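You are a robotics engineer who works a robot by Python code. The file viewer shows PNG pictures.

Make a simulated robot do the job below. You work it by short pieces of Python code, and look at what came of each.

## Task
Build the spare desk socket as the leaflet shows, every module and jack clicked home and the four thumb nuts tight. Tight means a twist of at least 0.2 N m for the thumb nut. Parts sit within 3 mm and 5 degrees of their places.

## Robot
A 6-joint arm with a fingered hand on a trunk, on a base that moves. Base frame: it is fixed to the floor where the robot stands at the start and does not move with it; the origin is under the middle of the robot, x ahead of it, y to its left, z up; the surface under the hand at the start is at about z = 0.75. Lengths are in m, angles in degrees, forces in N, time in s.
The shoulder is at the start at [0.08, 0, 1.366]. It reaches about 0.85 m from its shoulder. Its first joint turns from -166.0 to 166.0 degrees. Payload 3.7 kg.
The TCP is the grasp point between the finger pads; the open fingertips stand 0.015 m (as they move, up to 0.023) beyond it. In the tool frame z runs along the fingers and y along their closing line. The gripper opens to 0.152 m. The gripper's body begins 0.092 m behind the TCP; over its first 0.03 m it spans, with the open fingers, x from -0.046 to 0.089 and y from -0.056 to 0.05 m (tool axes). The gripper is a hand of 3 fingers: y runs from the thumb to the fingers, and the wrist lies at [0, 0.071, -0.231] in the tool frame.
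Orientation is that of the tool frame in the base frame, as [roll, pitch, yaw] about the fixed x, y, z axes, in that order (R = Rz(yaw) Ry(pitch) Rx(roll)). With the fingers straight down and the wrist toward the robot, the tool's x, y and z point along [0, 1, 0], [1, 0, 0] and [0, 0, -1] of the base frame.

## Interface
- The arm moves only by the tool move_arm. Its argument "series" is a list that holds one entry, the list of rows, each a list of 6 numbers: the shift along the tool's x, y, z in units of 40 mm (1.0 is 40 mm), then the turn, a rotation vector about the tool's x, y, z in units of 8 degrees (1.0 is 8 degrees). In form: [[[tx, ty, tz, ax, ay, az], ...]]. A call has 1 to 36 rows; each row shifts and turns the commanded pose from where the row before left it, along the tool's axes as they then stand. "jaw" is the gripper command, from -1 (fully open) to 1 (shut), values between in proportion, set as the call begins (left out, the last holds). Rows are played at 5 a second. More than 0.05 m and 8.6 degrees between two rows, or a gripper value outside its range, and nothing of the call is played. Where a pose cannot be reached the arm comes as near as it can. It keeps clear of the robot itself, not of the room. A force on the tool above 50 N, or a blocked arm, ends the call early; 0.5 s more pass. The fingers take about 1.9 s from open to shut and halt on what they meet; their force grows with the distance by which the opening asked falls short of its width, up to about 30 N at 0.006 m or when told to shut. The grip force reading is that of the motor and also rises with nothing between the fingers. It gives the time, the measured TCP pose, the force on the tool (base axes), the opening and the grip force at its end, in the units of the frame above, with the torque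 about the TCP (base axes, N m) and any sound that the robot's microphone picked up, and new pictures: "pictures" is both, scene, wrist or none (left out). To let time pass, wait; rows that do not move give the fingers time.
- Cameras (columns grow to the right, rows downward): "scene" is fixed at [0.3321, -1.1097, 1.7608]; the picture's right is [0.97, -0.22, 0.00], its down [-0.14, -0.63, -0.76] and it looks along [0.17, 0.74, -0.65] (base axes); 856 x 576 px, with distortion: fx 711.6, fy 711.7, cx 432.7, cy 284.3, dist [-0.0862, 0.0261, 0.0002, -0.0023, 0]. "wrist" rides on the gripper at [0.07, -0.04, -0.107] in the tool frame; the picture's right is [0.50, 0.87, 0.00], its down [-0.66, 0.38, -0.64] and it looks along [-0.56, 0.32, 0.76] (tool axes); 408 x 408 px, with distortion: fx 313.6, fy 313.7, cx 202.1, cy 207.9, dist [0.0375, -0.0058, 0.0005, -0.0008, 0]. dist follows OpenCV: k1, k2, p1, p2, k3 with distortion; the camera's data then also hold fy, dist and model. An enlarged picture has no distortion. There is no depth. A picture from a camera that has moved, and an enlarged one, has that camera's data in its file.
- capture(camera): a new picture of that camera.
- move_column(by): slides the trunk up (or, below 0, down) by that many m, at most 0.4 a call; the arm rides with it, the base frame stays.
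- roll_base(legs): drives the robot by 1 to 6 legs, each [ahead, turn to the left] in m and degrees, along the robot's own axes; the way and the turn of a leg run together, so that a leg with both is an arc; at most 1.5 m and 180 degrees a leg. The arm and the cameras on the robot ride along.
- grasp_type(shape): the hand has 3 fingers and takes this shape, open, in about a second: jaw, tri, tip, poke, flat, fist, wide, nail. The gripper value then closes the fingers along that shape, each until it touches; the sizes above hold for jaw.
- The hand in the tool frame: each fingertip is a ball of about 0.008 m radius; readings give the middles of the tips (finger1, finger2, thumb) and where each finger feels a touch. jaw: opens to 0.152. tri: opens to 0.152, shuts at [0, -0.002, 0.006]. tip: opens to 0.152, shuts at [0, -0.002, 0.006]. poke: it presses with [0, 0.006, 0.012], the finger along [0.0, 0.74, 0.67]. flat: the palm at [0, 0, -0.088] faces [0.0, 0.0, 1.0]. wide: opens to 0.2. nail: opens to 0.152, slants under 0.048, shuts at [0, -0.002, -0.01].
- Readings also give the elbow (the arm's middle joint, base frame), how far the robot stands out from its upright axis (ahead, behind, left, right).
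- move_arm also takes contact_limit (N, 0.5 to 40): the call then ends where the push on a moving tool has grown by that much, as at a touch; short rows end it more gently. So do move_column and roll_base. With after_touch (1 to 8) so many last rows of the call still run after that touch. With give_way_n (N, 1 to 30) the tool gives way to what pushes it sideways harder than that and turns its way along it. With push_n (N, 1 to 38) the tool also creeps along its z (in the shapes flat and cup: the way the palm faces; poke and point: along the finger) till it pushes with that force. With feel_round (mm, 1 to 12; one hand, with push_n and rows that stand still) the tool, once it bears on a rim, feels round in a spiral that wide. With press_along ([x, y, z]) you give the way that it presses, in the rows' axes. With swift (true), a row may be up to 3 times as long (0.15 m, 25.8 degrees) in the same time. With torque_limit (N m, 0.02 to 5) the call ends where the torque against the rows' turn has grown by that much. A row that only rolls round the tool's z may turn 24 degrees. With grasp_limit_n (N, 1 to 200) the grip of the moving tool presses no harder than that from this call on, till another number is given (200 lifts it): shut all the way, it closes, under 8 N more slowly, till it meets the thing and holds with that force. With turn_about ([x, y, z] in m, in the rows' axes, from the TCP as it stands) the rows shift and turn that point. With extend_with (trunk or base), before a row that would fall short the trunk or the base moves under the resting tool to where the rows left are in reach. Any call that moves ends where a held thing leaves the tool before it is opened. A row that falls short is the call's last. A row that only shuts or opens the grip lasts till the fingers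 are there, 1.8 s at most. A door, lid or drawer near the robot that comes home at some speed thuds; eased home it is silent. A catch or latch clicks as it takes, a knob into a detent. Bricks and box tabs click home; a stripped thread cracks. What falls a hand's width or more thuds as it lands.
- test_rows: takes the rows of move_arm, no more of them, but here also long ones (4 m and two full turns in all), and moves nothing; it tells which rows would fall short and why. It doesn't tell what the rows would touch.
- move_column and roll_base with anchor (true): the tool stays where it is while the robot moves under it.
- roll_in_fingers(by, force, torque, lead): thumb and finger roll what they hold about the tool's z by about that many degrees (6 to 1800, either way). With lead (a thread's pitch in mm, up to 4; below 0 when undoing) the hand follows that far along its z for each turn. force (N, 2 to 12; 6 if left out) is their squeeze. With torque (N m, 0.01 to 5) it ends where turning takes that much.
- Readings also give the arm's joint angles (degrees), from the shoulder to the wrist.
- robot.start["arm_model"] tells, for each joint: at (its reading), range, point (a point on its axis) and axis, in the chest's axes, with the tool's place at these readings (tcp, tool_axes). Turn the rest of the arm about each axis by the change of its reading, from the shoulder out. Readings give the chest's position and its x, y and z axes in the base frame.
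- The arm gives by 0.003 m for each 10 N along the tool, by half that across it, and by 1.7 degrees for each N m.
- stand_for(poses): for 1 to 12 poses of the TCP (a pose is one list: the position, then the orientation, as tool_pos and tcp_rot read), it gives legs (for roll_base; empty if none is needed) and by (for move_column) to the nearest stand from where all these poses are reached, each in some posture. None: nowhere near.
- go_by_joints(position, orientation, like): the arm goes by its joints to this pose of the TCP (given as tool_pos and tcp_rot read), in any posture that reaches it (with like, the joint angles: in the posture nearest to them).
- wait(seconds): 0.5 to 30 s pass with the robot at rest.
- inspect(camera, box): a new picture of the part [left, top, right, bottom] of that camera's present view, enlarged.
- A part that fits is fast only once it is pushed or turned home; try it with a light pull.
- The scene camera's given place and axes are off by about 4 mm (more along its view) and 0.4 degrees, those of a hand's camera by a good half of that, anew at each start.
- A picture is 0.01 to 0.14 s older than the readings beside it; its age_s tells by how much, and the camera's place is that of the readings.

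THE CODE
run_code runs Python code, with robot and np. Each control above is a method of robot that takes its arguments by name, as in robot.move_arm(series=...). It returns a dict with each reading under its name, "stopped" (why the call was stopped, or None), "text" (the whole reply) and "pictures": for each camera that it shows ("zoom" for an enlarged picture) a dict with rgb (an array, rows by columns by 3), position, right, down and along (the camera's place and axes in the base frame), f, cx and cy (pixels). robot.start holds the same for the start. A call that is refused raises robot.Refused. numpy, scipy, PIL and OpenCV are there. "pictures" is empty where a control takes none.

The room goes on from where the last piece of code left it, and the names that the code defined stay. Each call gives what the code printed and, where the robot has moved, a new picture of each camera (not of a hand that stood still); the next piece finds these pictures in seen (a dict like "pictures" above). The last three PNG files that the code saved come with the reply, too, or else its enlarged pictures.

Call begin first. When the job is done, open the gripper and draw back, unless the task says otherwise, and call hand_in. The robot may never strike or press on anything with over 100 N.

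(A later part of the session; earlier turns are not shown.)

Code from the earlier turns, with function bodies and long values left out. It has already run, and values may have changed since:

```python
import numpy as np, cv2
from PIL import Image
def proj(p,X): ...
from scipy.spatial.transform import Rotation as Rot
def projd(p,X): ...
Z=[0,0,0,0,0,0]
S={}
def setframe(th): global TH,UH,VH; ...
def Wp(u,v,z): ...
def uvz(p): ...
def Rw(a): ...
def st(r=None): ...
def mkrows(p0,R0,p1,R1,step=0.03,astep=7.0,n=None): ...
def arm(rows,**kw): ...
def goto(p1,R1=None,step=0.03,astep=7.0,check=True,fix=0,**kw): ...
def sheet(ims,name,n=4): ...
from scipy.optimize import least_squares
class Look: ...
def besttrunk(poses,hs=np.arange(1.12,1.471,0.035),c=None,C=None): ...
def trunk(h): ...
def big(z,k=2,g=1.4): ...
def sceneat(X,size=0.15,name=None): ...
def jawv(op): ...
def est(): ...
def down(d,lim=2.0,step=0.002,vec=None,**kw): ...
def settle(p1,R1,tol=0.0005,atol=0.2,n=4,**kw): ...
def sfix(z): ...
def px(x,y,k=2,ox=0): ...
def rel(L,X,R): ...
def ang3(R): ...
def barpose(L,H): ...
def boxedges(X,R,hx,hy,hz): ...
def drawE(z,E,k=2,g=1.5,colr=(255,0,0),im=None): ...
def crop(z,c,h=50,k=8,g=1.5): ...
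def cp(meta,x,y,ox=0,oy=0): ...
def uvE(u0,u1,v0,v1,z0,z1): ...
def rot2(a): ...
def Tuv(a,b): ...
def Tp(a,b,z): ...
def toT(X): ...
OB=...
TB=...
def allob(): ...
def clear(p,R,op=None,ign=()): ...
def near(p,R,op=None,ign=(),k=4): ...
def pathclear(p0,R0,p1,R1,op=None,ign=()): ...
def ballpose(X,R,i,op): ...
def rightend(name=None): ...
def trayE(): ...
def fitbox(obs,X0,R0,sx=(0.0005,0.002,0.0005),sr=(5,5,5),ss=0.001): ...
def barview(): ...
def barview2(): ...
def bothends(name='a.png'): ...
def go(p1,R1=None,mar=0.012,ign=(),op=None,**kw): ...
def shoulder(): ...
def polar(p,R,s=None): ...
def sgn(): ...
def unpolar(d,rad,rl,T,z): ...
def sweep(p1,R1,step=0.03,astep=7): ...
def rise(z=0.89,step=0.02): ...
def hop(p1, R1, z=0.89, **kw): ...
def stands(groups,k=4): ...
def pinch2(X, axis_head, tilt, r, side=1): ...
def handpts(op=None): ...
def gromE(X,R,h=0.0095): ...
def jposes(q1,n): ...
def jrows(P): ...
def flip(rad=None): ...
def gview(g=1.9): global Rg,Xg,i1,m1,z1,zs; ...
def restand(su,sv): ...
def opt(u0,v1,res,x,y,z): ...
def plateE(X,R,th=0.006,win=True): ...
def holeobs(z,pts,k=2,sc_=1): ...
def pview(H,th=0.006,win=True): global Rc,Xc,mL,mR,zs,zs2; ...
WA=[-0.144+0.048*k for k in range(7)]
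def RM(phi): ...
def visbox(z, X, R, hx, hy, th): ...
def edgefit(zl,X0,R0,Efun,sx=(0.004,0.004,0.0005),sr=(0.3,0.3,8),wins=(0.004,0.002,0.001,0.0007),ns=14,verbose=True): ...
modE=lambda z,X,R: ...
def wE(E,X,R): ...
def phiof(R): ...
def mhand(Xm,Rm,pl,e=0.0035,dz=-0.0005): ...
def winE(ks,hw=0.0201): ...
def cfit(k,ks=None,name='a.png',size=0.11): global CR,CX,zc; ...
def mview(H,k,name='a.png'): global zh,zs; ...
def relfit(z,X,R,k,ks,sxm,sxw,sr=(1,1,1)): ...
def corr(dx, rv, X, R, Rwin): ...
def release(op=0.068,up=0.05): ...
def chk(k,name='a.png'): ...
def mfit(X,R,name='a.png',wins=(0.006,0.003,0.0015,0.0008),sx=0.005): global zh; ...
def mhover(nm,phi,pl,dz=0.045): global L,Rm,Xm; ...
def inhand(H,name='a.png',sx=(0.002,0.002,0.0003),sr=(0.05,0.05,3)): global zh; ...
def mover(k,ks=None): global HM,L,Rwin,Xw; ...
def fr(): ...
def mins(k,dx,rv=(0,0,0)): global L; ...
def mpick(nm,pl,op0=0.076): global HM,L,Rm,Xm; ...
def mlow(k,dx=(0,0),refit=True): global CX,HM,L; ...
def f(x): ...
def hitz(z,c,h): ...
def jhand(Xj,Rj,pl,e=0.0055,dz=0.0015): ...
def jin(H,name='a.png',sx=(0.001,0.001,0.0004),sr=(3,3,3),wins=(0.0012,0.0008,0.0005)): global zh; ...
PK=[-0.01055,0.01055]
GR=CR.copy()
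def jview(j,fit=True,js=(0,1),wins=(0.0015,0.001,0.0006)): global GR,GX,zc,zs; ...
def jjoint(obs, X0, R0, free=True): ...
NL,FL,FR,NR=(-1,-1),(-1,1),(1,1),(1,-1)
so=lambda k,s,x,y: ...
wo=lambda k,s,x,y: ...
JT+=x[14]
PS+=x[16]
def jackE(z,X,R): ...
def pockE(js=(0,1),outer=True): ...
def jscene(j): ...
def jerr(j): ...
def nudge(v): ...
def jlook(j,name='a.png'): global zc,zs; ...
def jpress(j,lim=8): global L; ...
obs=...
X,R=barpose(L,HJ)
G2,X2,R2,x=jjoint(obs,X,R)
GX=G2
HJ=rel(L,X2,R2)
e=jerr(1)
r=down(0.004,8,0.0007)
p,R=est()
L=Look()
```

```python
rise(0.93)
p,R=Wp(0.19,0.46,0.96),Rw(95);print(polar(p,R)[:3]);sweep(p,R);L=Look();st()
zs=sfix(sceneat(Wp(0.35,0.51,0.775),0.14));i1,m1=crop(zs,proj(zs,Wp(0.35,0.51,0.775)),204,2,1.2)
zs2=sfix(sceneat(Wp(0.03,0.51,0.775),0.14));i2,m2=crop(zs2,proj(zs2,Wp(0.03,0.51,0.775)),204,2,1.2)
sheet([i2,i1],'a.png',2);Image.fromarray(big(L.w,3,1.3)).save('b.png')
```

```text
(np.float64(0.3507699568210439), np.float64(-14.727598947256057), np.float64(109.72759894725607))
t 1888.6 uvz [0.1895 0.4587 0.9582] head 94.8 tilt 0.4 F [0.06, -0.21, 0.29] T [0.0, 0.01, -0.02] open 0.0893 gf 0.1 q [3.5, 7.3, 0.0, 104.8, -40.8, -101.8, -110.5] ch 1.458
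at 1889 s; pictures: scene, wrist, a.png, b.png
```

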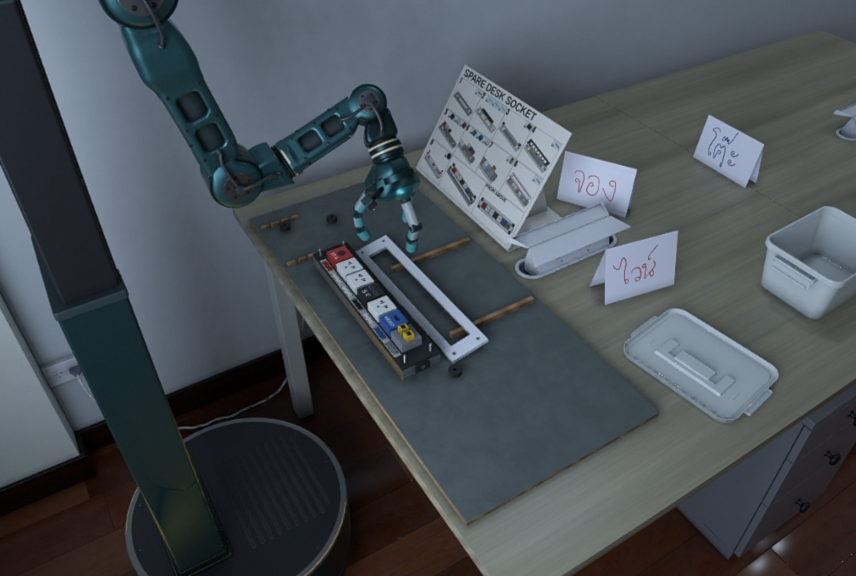

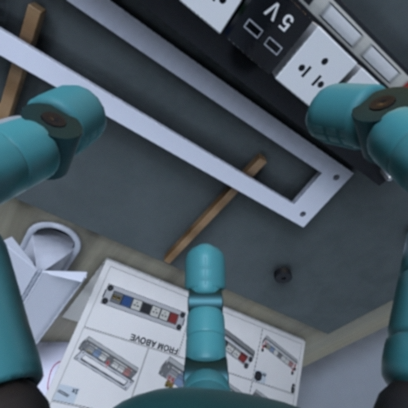

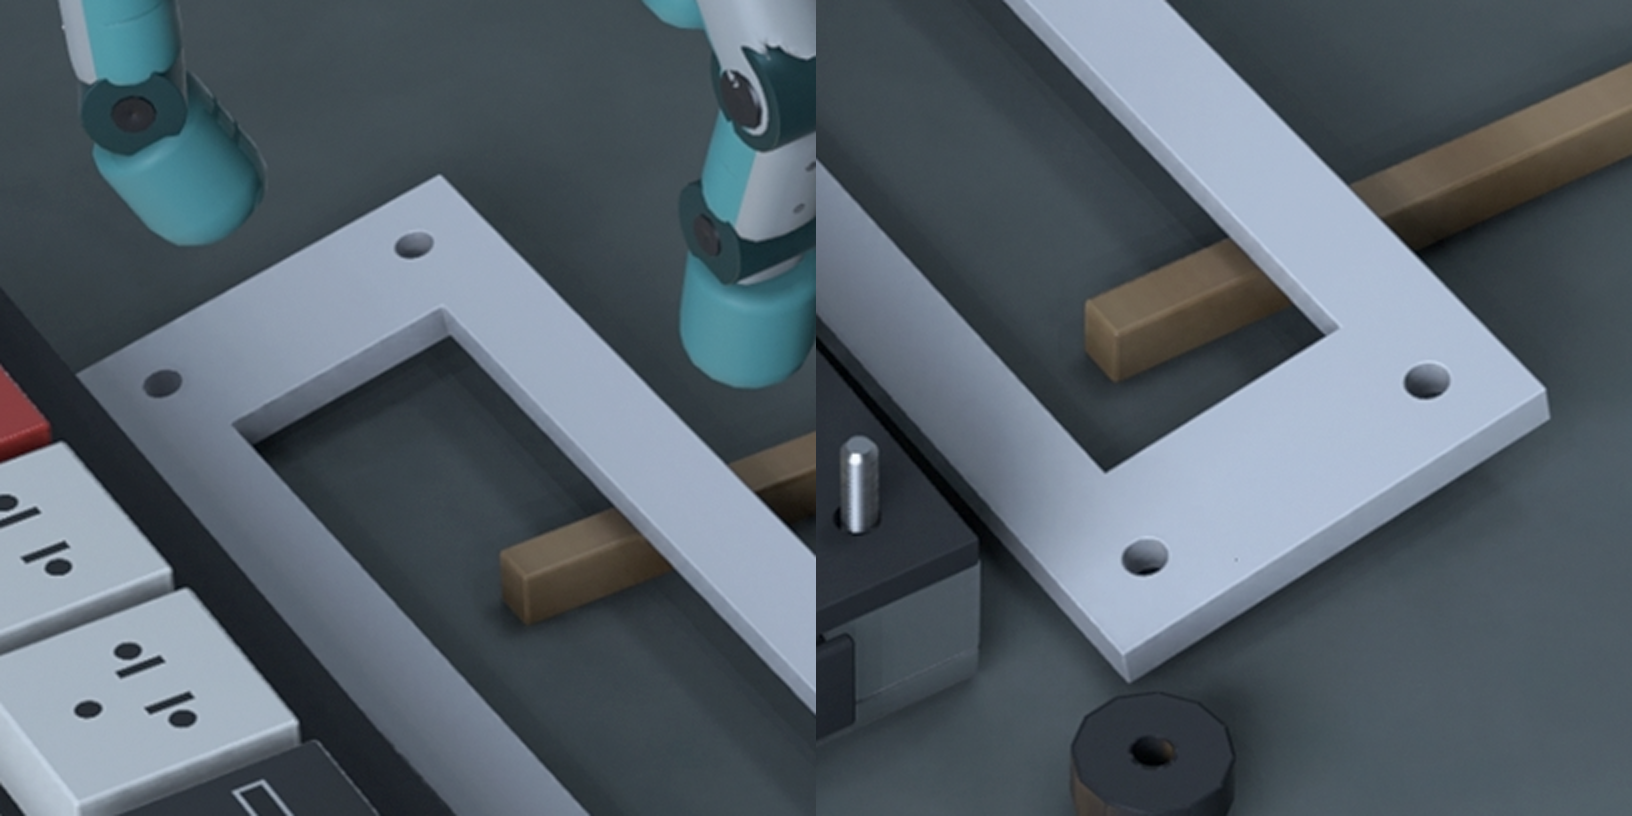

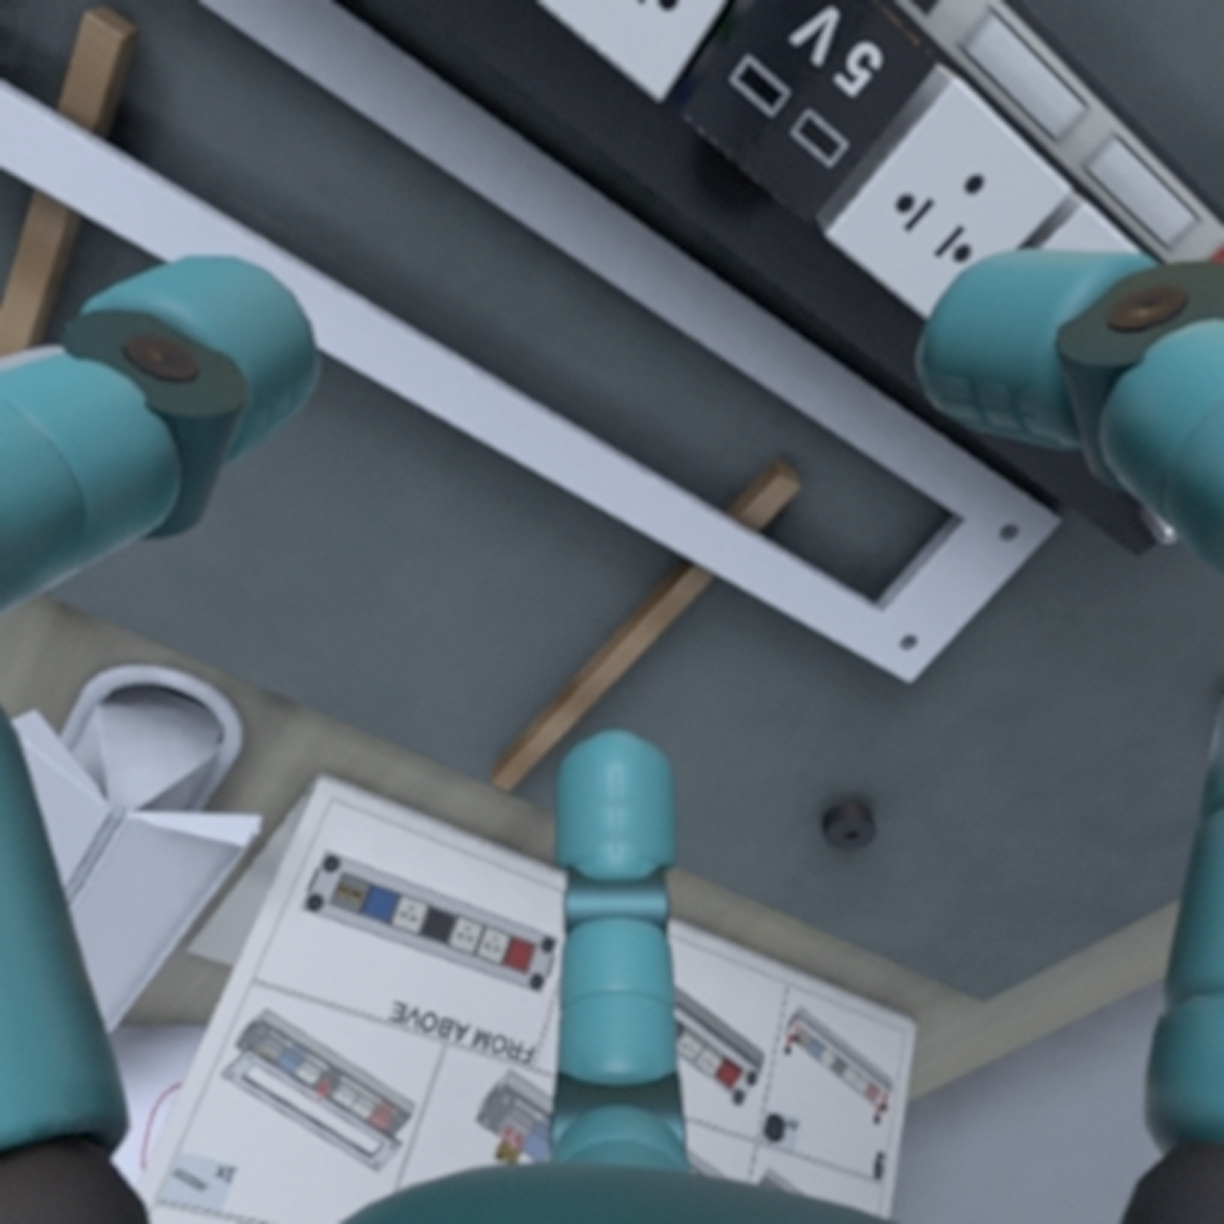

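```python
ob_=[(zs2,'h',NL,cp(m2,162,383)),(zs2,'h',FL,cp(m2,413,245)),(zs2,'c',FL,cp(m2,441,174)),(zs2,'o',NL,cp(m2,232,425)),(zs2,'o',FL,cp(m2,444,305)),(zs2,'ob',FL,cp(m2,452,336)),
(zs,'h',NR,cp(m1,1145,555,816)),(zs,'h',FR,cp(m1,1426,380,816)),(zs,'c',NR,cp(m1,1125,654,816)),(zs,'c',FR,cp(m1,1545,389,816)),(zs,'b',NR,cp(m1,1129,683,816)),(zs,'b',FR,cp(m1,1550,416,816)),(zs,'o',NR,cp(m1,1106,471,816)),(zs,'o',FR,cp(m1,1340,328,816)),
(L.w,'c',FL,px(910,683,3)),(L.w,'c',NL,px(1061,519,3)),(L.w,'h',NL,px(1009,532,3)),(L.w,'h',FL,px(908,642,3)),(L.w,'o',NL,px(963,518,3)),(L.w,'o',FL,px(882,609,3))]
def cpose(x): return Wp(*x[:3]),RM(x[3])@Rot.from_euler('x',x[4],degrees=True).as_matrix()
def f(x):
    X,R=cpose(x);hx,hy,ox,oy,th=x[5:10];r=[]
    for z,k,(a,b),c_ in ob_:
        P={'h':[a*0.186,b*0.028,0],'c':[a*hx,b*hy,0],'b':[a*hx,b*hy,-th],'o':[a*ox,b*oy,0],'ob':[a*ox,b*oy,-th]}[k];P=X+R@P+(0 if z is L.w else x[10:13])
        r+=list((projd(z,P)-c_)/z['f']*np.linalg.norm(P-z['position'])/0.0005)
    return np.r_[r,x[10:13]/0.001,((X+R@[0,-hy,-th])[2]-0.7605)/0.0003]
s=least_squares(f,[0.184,0.508,0.777,0.6,13,0.2,0.042,0.167,0.023,0.006,0,0,0],x_scale=[1e-3]*3+[1,1]+[1e-3]*8);print(np.round(s.x,4),np.round(s.fun,1))
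Xv,Rv=cpose(s.x)
for P in([0,-0.042,0],[0,-s.x[8],0],[0,s.x[8],-s.x[9]],[0,s.x[8],0],[0,0.042,0]): print(np.round(uvz(Xv+Rv@P),4))
print('batten ends',np.round(uvz(hitz(zs,cp(m1,1115,330,816),0.7725)),4),np.round(uvz(hitz(zs2,cp(m2,523,570),0.7725)),4))
```

```text
[ 1.83600e-01  5.06700e-01  7.76200e-01  1.01050e+00  1.08591e+01
  2.00300e-01  4.18000e-02  1.67500e-01  2.31000e-02  7.80000e-03
 -8.00000e-04  6.00000e-04  1.90000e-03] [ 1.   1.   1.2  0.3 -0.2  0.1  0.6 -0.2 -0.7  1.1 -0.4  0.6 -0.3 -0.1
  0.1 -0.7 -0.8  0.   0.5 -0.7  0.2  0.2  0.5  0.3 -0.2 -0.4 -1.1 -0.8
  0.4 -1.2 -0.1  0.1 -0.7 -1.1 -0.1 -0.3  1.  -0.  -0.   2.6 -0.8  0.6
  1.9  0.5]
[0.1843 0.4654 0.7683]
[0.184  0.484  0.7719]
[0.1832 0.5308 0.7729]
[0.1832 0.5293 0.7806]
[0.1829 0.5479 0.7841]
batten ends [0.3232 0.5058 0.7725] [0.0806 0.5064 0.7725]
at 1889 s; pictures: none, as the robot has not moved
```

```python
OB['cover']=(0.183,0.539,1.0,0.2,0.01,0.784);OB['cover_n']=(0.184,0.495,1.0,0.2,0.035,0.78)
arm([Z]*9,jaw=1,grasp_limit_n=15)
p,R=Wp(0.202,0.5425,0.807),Rw(100);print(besttrunk([(p,R),(p+Wp(0,0.065,-0.012),R)]))
go(p+[0,0,0.07],R);trunk(1.40);go(p,R,mar=0.005);L=settle(p,R,n=3,contact_limit=2);st();F0=np.array(S['mean force'])
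r=down(0.012,1.0,0.001);st()
r=arm([Z]*10,push_n=9);st();L=Look();st()
def cshots():
    global zs,zs2,m1,m2
    zs=sfix(sceneat(Xv+Rv@[0.166,0,0],0.14));i1,m1=crop(zs,proj(zs,Xv+Rv@[0.166,0,0]),204,2,1.2)
    zs2=sfix(sceneat(Xv+Rv@[-0.154,0,0],0.14));i2,m2=crop(zs2,proj(zs2,Xv+Rv@[-0.154,0,0]),204,2,1.2)
    sheet([i2,i1],'a.png',2)
cshots()
```

```text
(np.float64(1.3649999999999995), [-1.0, -1.0, 4.0, 9.0, 14.0, 20.0, 25.0, 29.0, 8.0, -1.0, -1.0])
settle 2 err uvz mm [-0.4  0.5  0.4] rot [-0.39  0.07 -0.03]
t 1900.3 uvz [0.2019 0.5416 0.8074] head 100.0 tilt 0.4 F [0.23, -0.17, 0.16] T [0.03, -0.02, 0.02] open 0.0 gf 14.8 q [4.7, 20.1, 0.0, 65.2, -39.7, -76.8, -98.0] ch 1.402 
t 1902.6 uvz [0.2017 0.5417 0.8006] head 100.0 tilt 0.4 F [-0.2, 0.3, 0.5] T [0.02, 0.0, -0.03] open 0.0 gf 14.9 q [4.6, 20.6, 0.0, 62.8, -40.0, -75.4, -96.7] ch 1.402 STOP:stopped in row 9: the force on the tool changed by as much as was asked; the commanded pose now lies on the row's line, as far along as the tool got
   | stopped in row 9: the force on the tool changed by as much as was asked; the commanded pose now lies on the row's line, as far along as the tool got
t 1904.8 uvz [0.2018 0.5428 0.7956] head 100.0 tilt 0.6 F [-1.04, 0.21, 7.17] T [-0.02, 0.01, -0.05] open 0.0 gf 15.2 q [4.6, 21.1, 0.0, 61.0, -40.3, -74.4, -95.8] ch 1.403 
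t 1905.3 uvz [0.2018 0.5428 0.7956] head 100.0 tilt 0.6 F [-1.7, -0.27, 9.46] T [0.06, 0.03, 0.0] open 0.0 gf 15.3 q [4.6, 21.1, 0.0, 61.0, -40.3, -74.4, -95.8] ch 1.403
at 1905 s; pictures: scene, wrist, a.png
```

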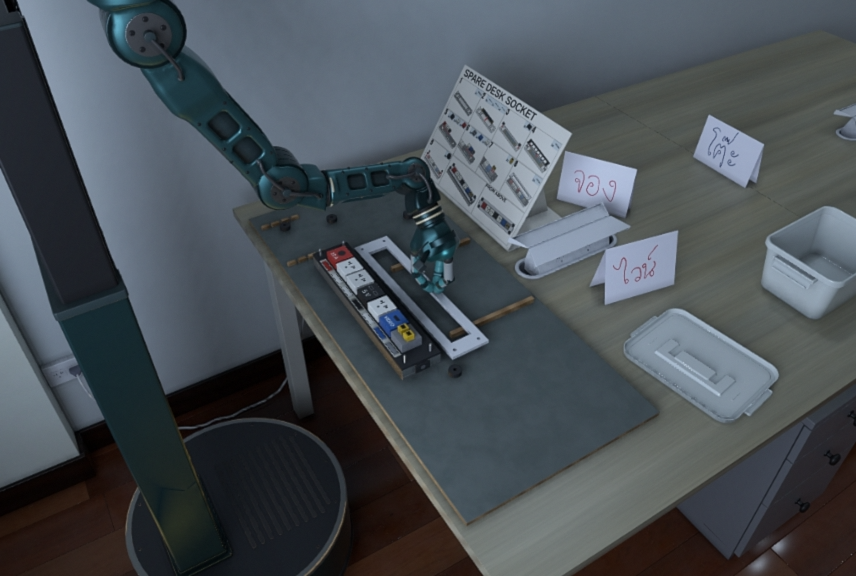

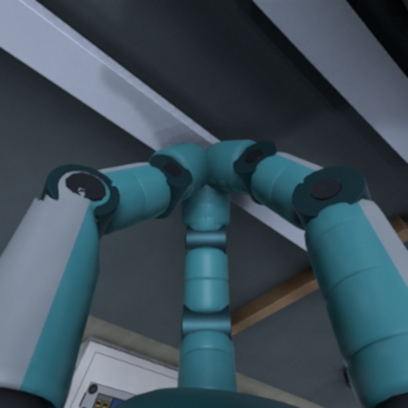

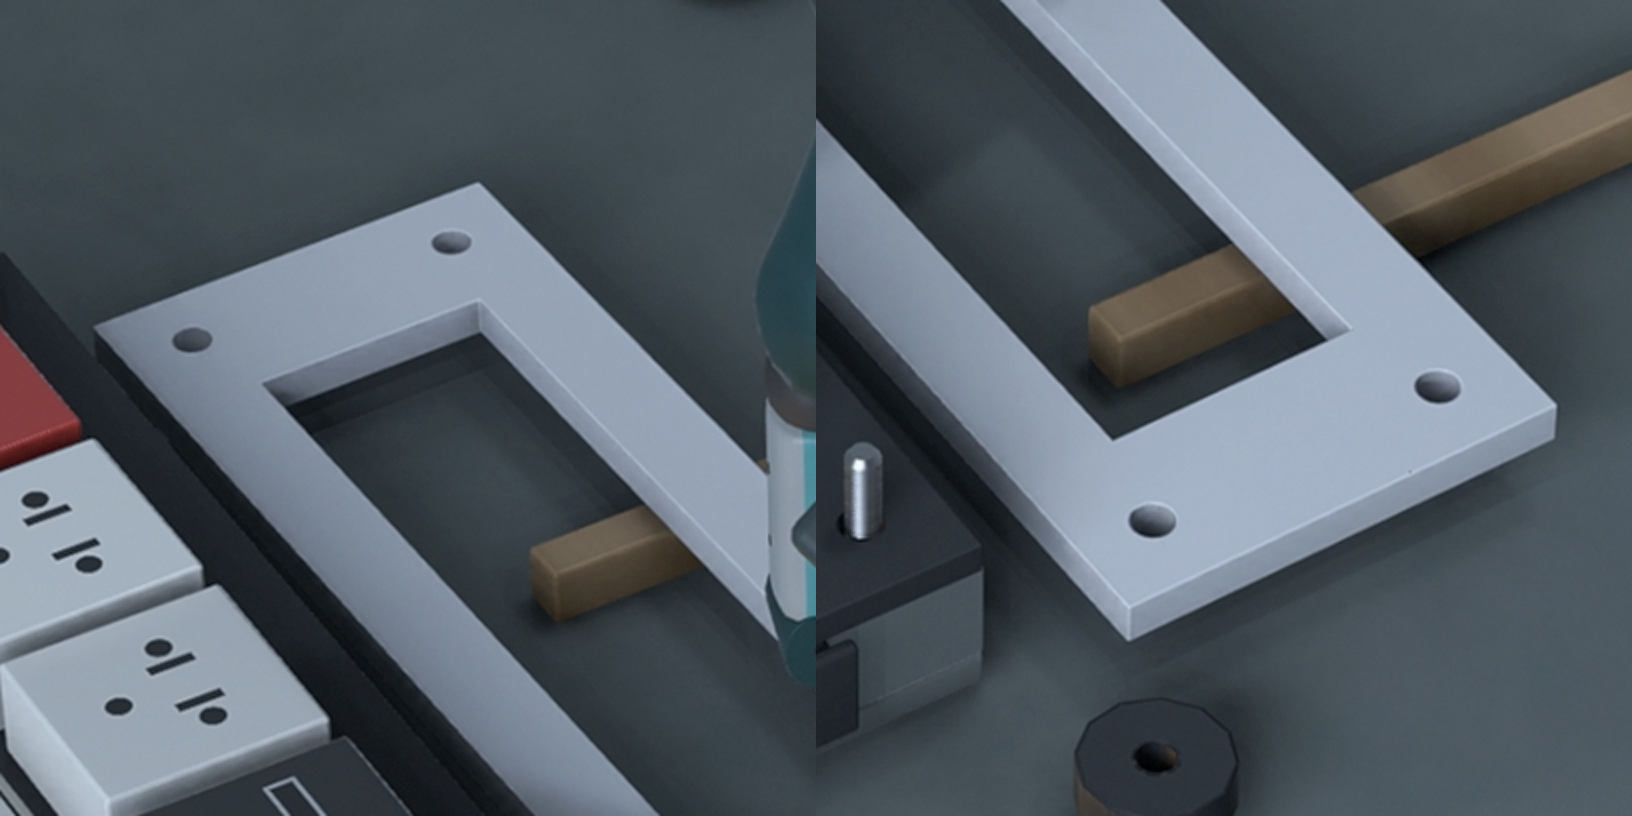

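```python
def drag(d,step=0.002,pn=9):
    Rr=est()[1];n=int(round(np.linalg.norm(d)/step));r=arm([list(Rr.T@(np.asarray(d)/n)/0.04)+[0,0,0]]*n,push_n=pn);st();return r
drag(VH*0.015);cshots()
```

```text
t 1907.3 uvz [0.2013 0.555  0.7958] head 100.0 tilt 0.3 F [-2.3, -0.8, 9.2] T [-0.04, 0.06, -0.01] open 0.0 gf 14.9 q [4.5, 24.2, 0.0, 55.8, -40.8, -73.0, -94.4] ch 1.403
at 1907 s; pictures: scene, wrist, a.png
```

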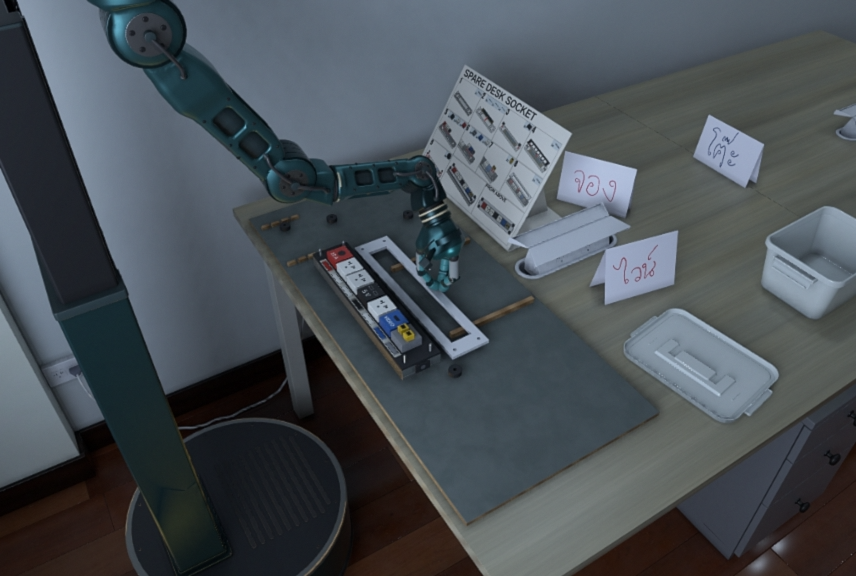

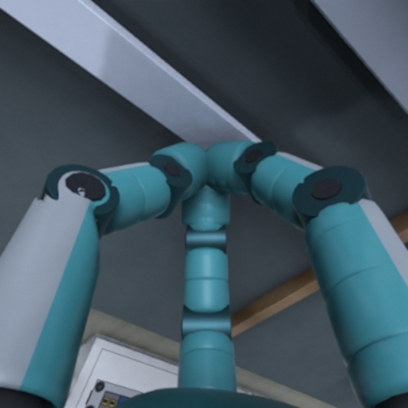

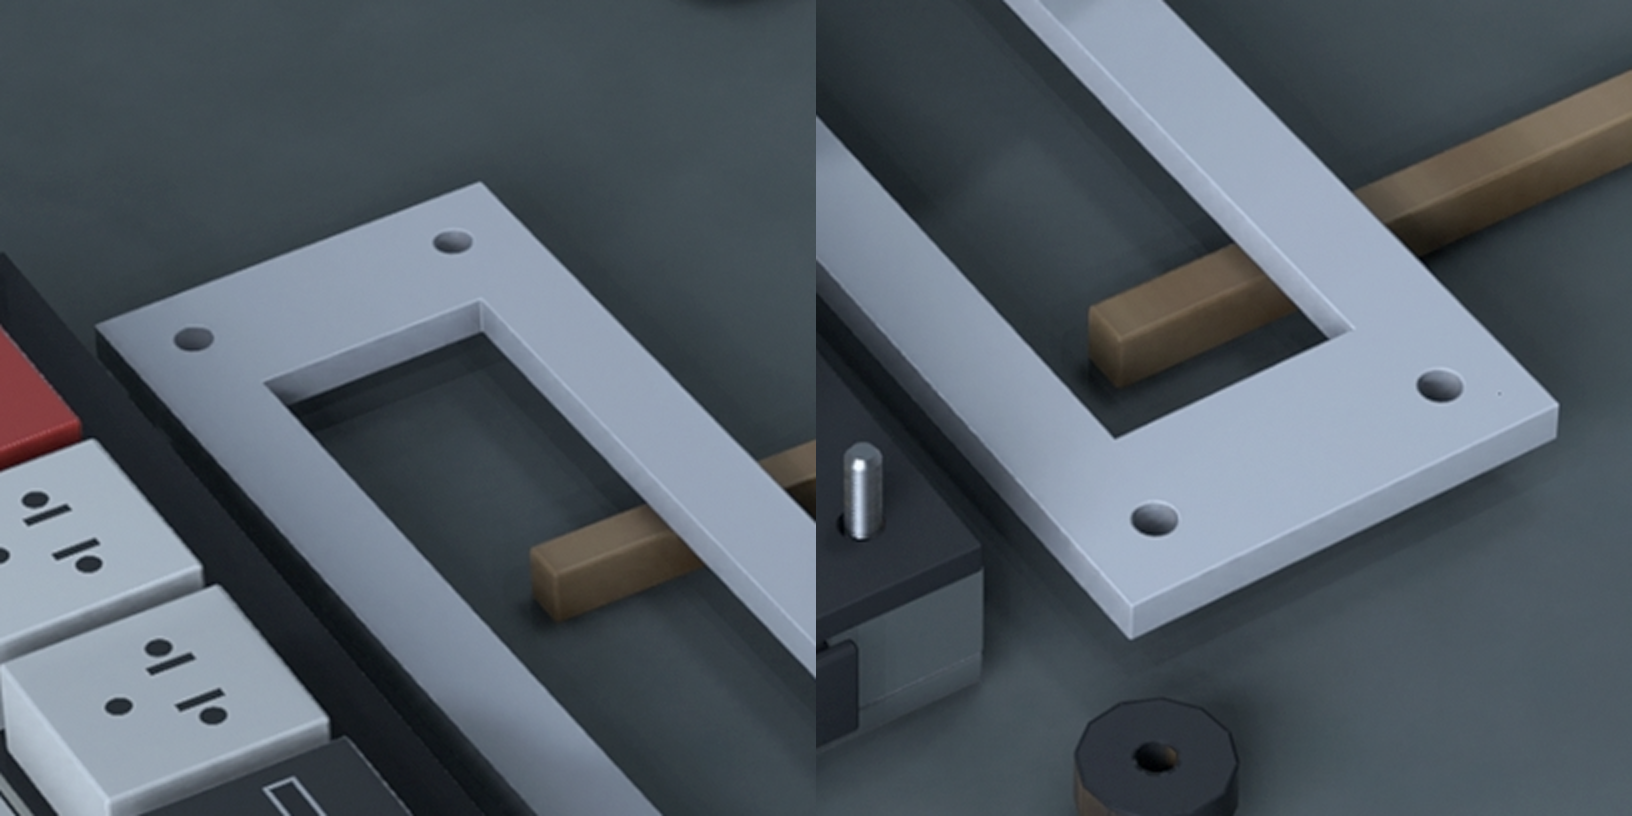

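```python
drag(-VH*0.013,pn=7)
p,R=est();arm(mkrows(p,R,p+[0,0,0.009],R,n=12));goto(p+[0,0,0.05],R,step=0.01,check=False)
arm([Z]*6,jaw=jawv(0.046));R=Rw(120);go(Wp(0.1836,0.545,0.83),R);L=Look();st()
CW,CL,CT,OX,OY=0.042,0.2,0.008,0.1675,0.0231
def covE(z=None,X=None,R=None,holes=True,sides=True):
    E=[]
    for hx,hy in((CL,CW),(OX,OY)):
        P=[np.array([a*hx,b*hy,0]) for a,b in(NL,NR,FR,FL)];E+=list(zip(P,P[1:]+P[:1]))
    if sides: E+=[e for e in visbox(z,X,R,CL,CW,CT) if e[0][2]<-0.001 and e[1][2]<-0.001]
    if holes:
        for a in(-0.186,0.186):
            for b in(-0.028,0.028):
                P=[np.array([a+0.0038*np.cos(t),b+0.0038*np.sin(t),0]) for t in np.linspace(0,2*np.pi,13)];E+=list(zip(P[:-1],P[1:]))
    return E
def covshow(X,R,name='a.png',extra=[]):
    global zs,zs2,m1,m2
    ims=[];zz=[];ms=[]
    for s_ in(-1,1):
        c_=X+R@[0.172*s_,0,-0.004];z=sfix(sceneat(c_,0.125));i1,m=crop(z,proj(z,c_),204,2,1.2);x0,y0,k=m
        im=drawE(z,wE(covE(z,X,R),X,R),2,1.2);im=drawE(z,extra,2,im=im,colr=(0,255,0));ims.append(np.pad(im,((400,400),(400,400),(0,0)))[y0*2+400:y0*2+1216,x0*2+400:x0*2+1216]);zz.append(z);ms.append(m)
    zs2,zs=zz;m2,m1=ms;sheet(ims,name,2)
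    Image.fromarray(drawE(L.w,wE(covE(L.w,X,R),X,R),3,1.4)[:900]).save('b.png')
covshow(Xv,Rv)
```

```text
t 1909.0 uvz [0.2031 0.5453 0.7944] head 100.0 tilt 0.7 F [2.3, 0.8, 5.3] T [0.05, -0.01, 0.0] open 0.0 gf 14.5 q [4.7, 21.5, 0.0, 60.3, -40.3, -73.9, -95.4] ch 1.401 
t 1916.8 uvz [0.1838 0.5448 0.8306] head 119.9 tilt 0.2 F [-0.18, 0.1, -0.33] T [-0.01, -0.01, 0.01] open 0.0458 gf 0.0 q [3.5, 16.0, 0.0, 76.7, -34.8, -71.6, -118.1] ch 1.402
at 1917 s; pictures: scene, wrist, a.png, b.png
```

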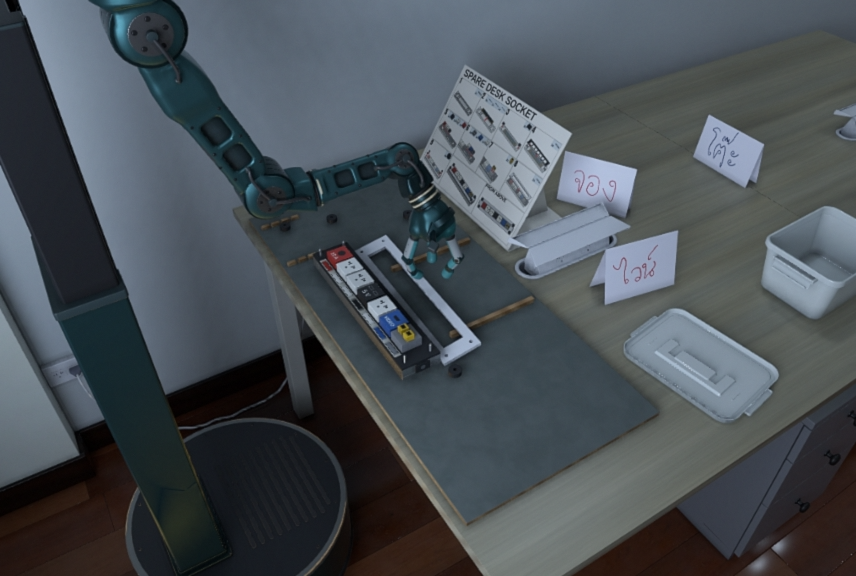

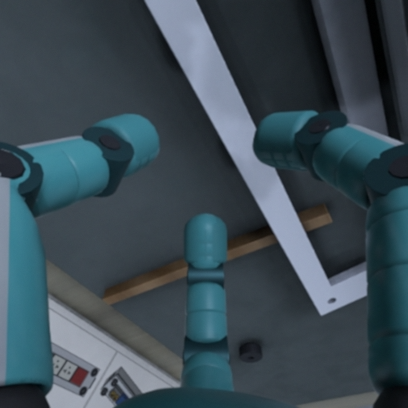

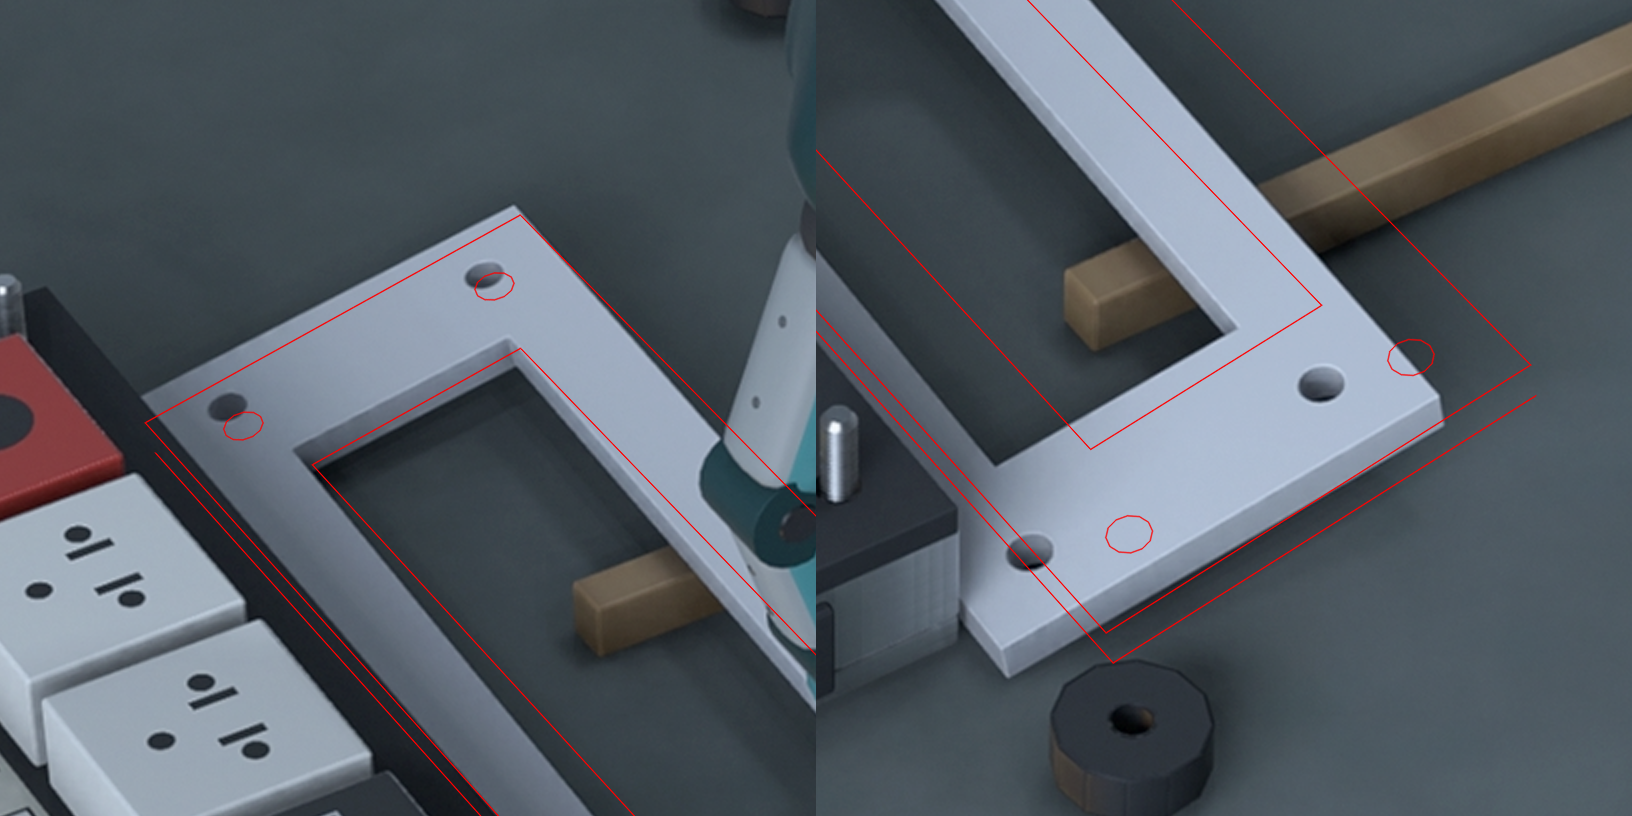

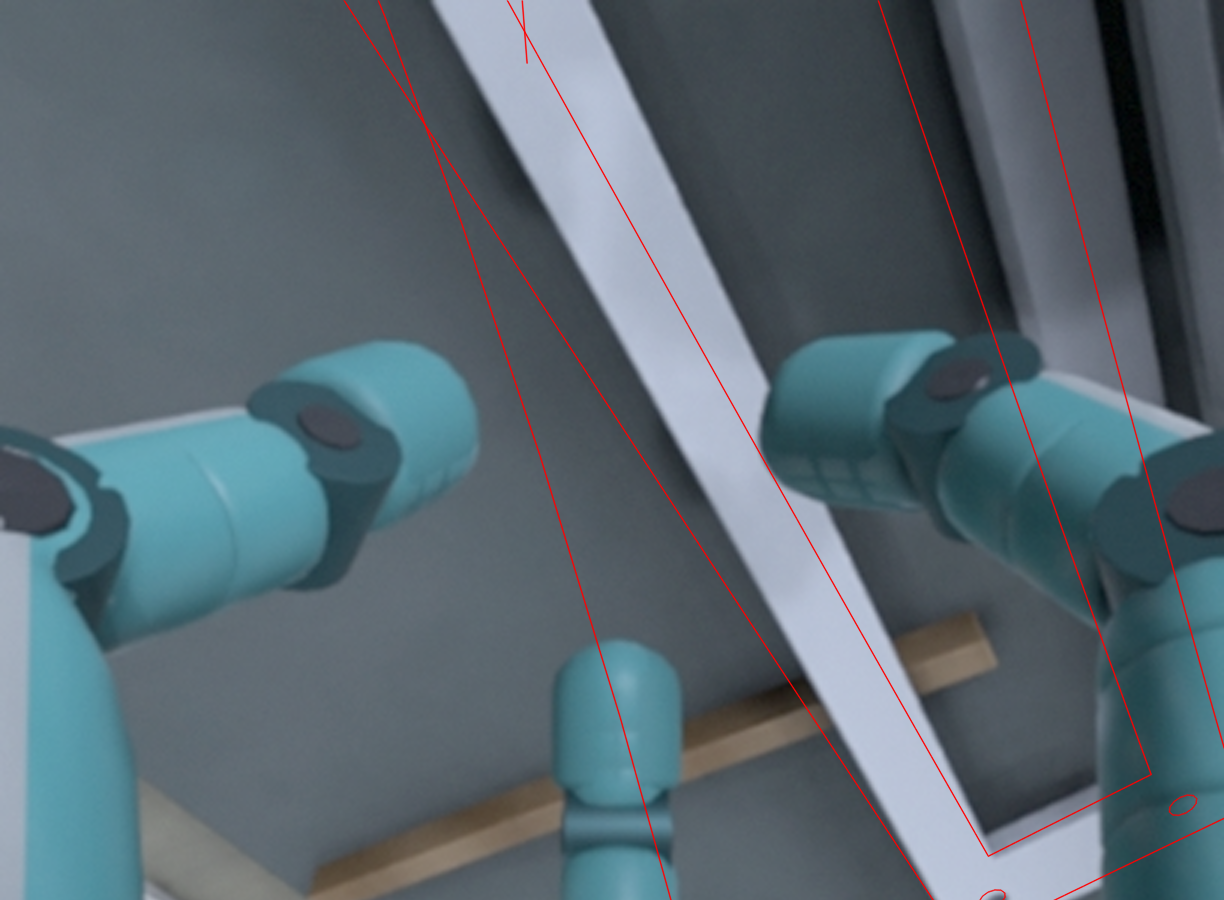

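```python
def covfit(pts,X0,R0,sx=(0.01,0.02,0.002),sr=(5,0.3,5)):
    obs=[]
    for side,k,(a,b),x_,y_ in pts:
        P={'h':[a*0.186,b*0.028,0],'c':[a*CL,b*CW,0],'b':[a*CL,b*CW,-CT],'o':[a*OX,b*OY,0],'ob':[a*OX,b*OY,-CT]}[k]
        if side=='L':obs.append((zs2,P,cp(m2,x_,y_),1))
        elif side=='R':obs.append((zs,P,cp(m1,x_,y_,816),1))
        else:obs.append((L.w,P,px(x_,y_,3),0))
    return fitbox(obs,X0,R0,sx=sx,sr=sr)
Xv,Rv=covfit([('L','h',NL,227,407),('L','h',FL,484,274),('L','c',FL,514,205),('L','o',NL,293,447),('L','o',FL,511,339),('R','h',NR,1029,552),('R','h',FR,1321,384),('R','c',NR,1005,649),('R','c',FR,1439,396),('R','b',NR,1009,678),('R','b',FR,1444,424),('R','o',NR,996,466),('R','o',FR,1238,327),('W','o',FL,987,836)],Xv,Rv,sx=(0.01,0.02,0.0005))
print(uvz(Xv),ang3(Rv))
zr=L.at(Xv+Rv@[0,0.03,0],0.14)
Xv,Rv=edgefit([zr,L.w],Xv,Rv,lambda z,X,R:[e for e in covE(z,X,R,False,False)],sx=(0.001,0.002,0.0002),sr=(0.2,0.05,0.2),wins=(0.002,0.001),ns=6);print(uvz(Xv),ang3(Rv));covshow(Xv,Rv)
for P in([0,OY,-CT],[0,OY,0],[0,0.042,0],[0,0.042,-CT]): print(np.round(uvz(Xv+Rv@P),4))
```

```text
res [ 0.4  0.3  0.7  1.1  0.8  0.5  0.3  0.7 -1.7 -0.1  0.3 -0.5  0.5 -0.3
 -1.8 -0.1  1.  -0.4 -0.5  0.5  1.2  0.9  0.3 -0.6 -0.6  0.5  0.8  2.
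 -1.8  4.5  5.   0.3 -0.5 -1.  -0.1 -1.4 -0.5]
[0.18676695 0.49769119 0.77398832] [10.35  0.02 -1.39]
edgefit n 199 inl 153 shift mm [0.6 1.5 0. ] rot [-0.   0.   0.1]
[0.18740694 0.49913666 0.77426996] [ 1.03e+01  1.00e-02 -1.26e+00]
[0.1879 0.5233 0.7705]
[0.1879 0.5219 0.7784]
[0.1883 0.5405 0.7818]
[0.1883 0.5419 0.7739]
at 1917 s; pictures: a.png, b.png
```

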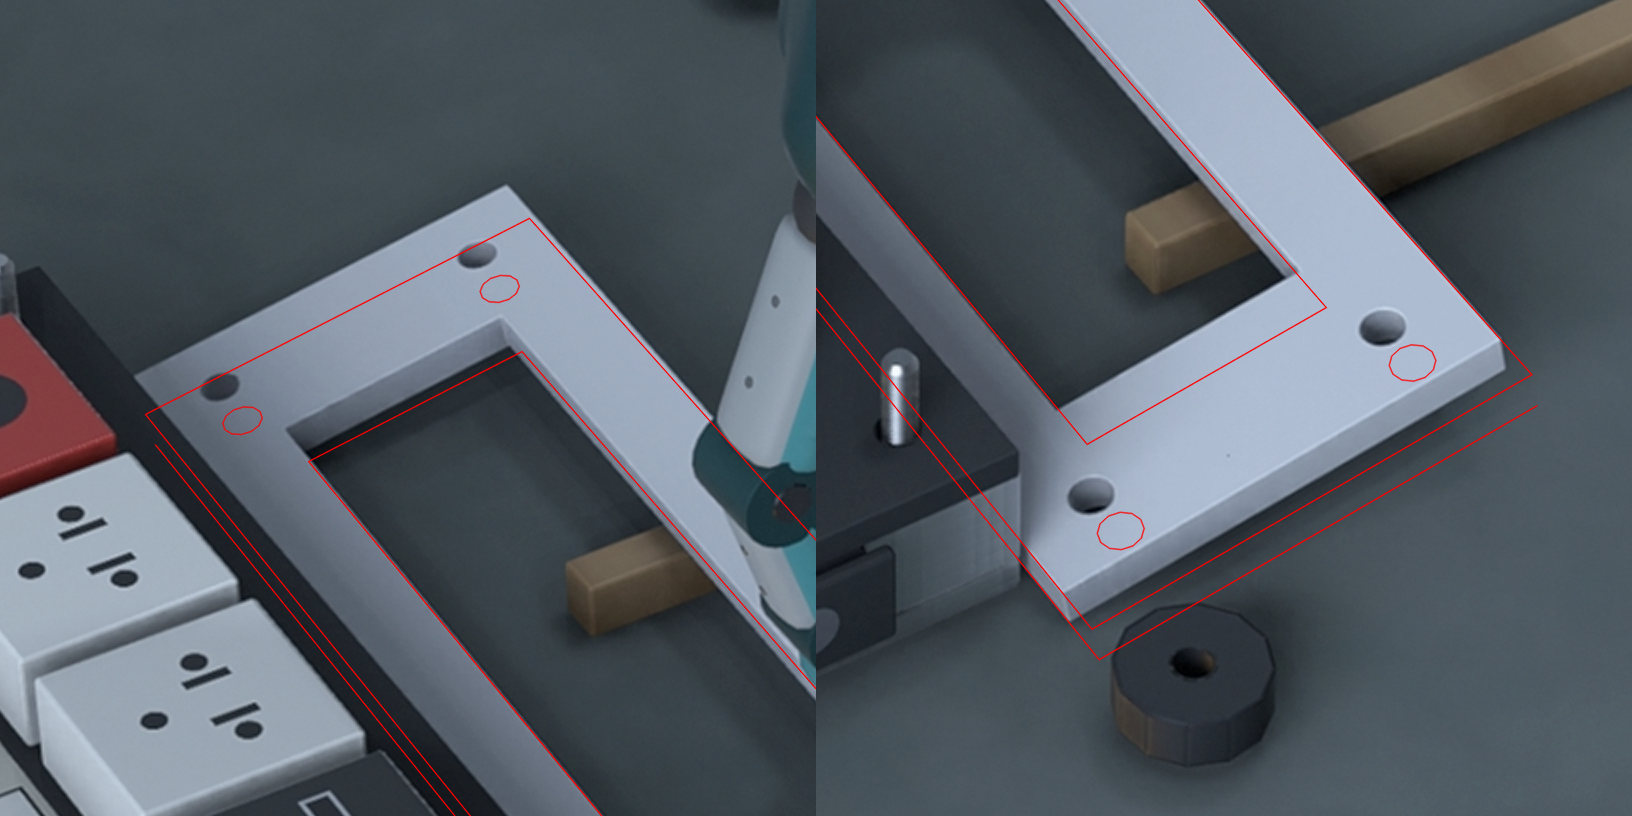

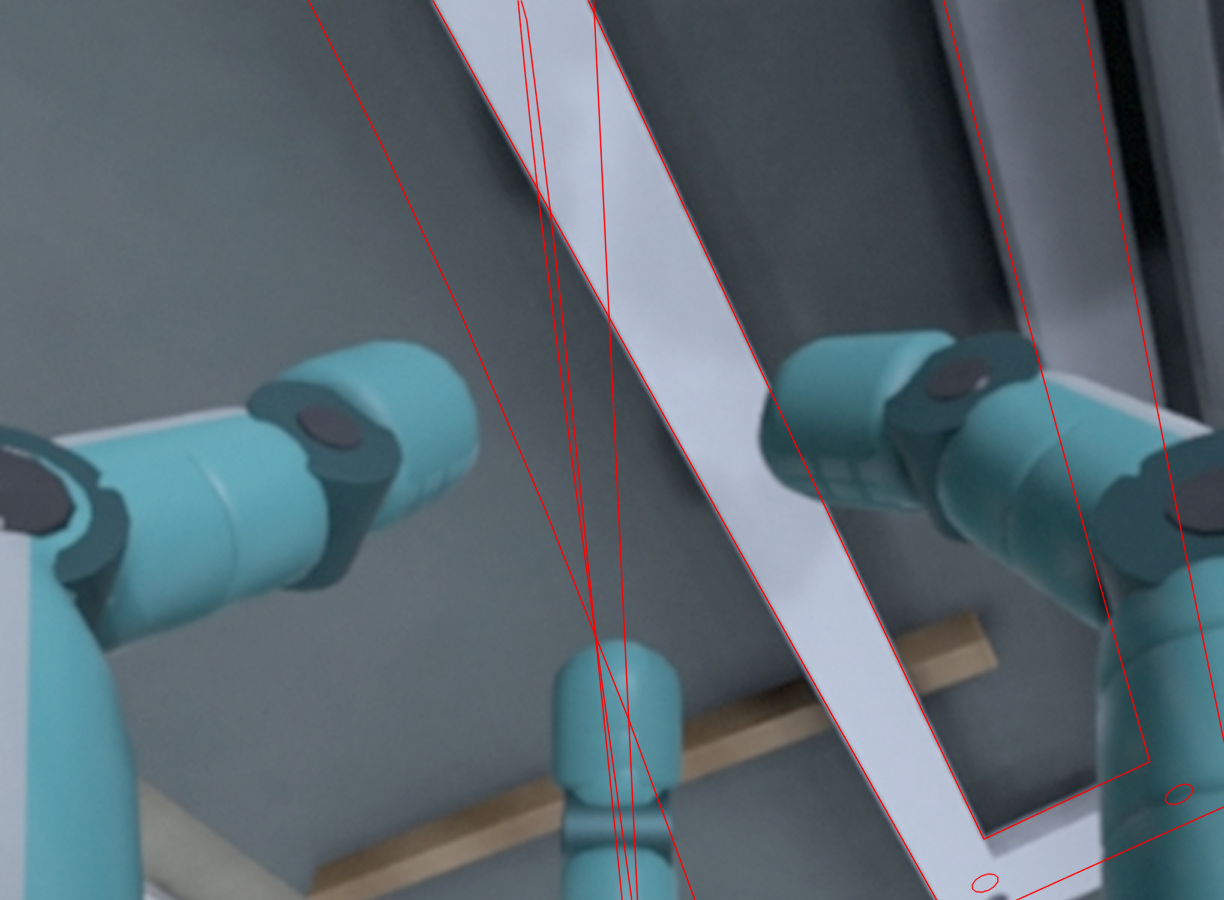

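```python
Xv,Rv=covfit([('L','h',NL,220,387),('L','h',FL,477,254),('L','c',FL,507,185),('L','o',NL,286,428),('L','o',FL,503,318),('R','h',NR,1091,495),('R','h',FR,1382,326),('R','c',NR,1066,592),('R','c',FR,1500,339),('R','b',NR,1070,621),('R','b',FR,1505,368),('R','o',NR,1058,409),('R','o',FR,1299,271),('W','ob',FL,987,836)],Wp(0.183,0.499,0.776),Rv,sx=(0.01,0.02,0.0005))
print(uvz(Xv),ang3(Rv))
Xv,Rv=edgefit([zr],Xv,Rv,lambda z,X,R:[(np.array([-0.08,y_,0]),np.array([0.06,y_,0])) for y_ in(CW,)]+[(np.array([-0.08,OY,-CT]),np.array([0.06,OY,-CT]))],sx=(0.0001,0.002,0.0001),sr=(0.05,0.05,0.2),wins=(0.002,0.001),ns=10);print(uvz(Xv),ang3(Rv));covshow(Xv,Rv)
RC=Xv+Rv@[0,(OY+CW)/2,-CT/2];print(uvz(RC))
R=Rv@RM(0).T@Rw(120);p=RC+Rv@[0,0.0058,0]-R@[0,0,0.0055]
del OB['cover'],OB['cover_n']
print(uvz(p),near(p,R,0.052),besttrunk([(p,R),(p+Wp(0,0.065,0.005),Rw(120))]))
```

```text
res [ 0.3  0.1  0.2  0.6  0.2 -0.1  0.2 -0.  -1.6 -0.1  0.2 -0.3  0.4  0.1
 -1.4  0.1  0.7 -0.4 -0.   0.6  0.9  0.3  0.2 -0.5 -0.8  0.1 -0.4  0.3
  1.5  0.7  0.8 -0.3 -0.1  0.2  0.   0.6 -0. ]
[0.17970187 0.49710036 0.77575547] [10.53  0.19 -1.29]
edgefit n 63 inl 26 shift mm [0.  1.3 0. ] rot [-0.  0. -0.]
[0.17973096 0.49835304 0.77601006] [10.53  0.2  -1.33]
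[0.18049952 0.53107691 0.77802498]
[0.180631   0.53577251 0.78449213] [('mat', 2.6), ('table', 13.1), ('carrier', 20.9), ('t_far', 23.7)] (np.float64(1.3299999999999996), [9.0, 14.0, 19.0, 25.0, 30.0, 36.0, 42.0, 41.0, 28.0, -1.0, -1.0])
at 1917 s; pictures: a.png, b.png
```

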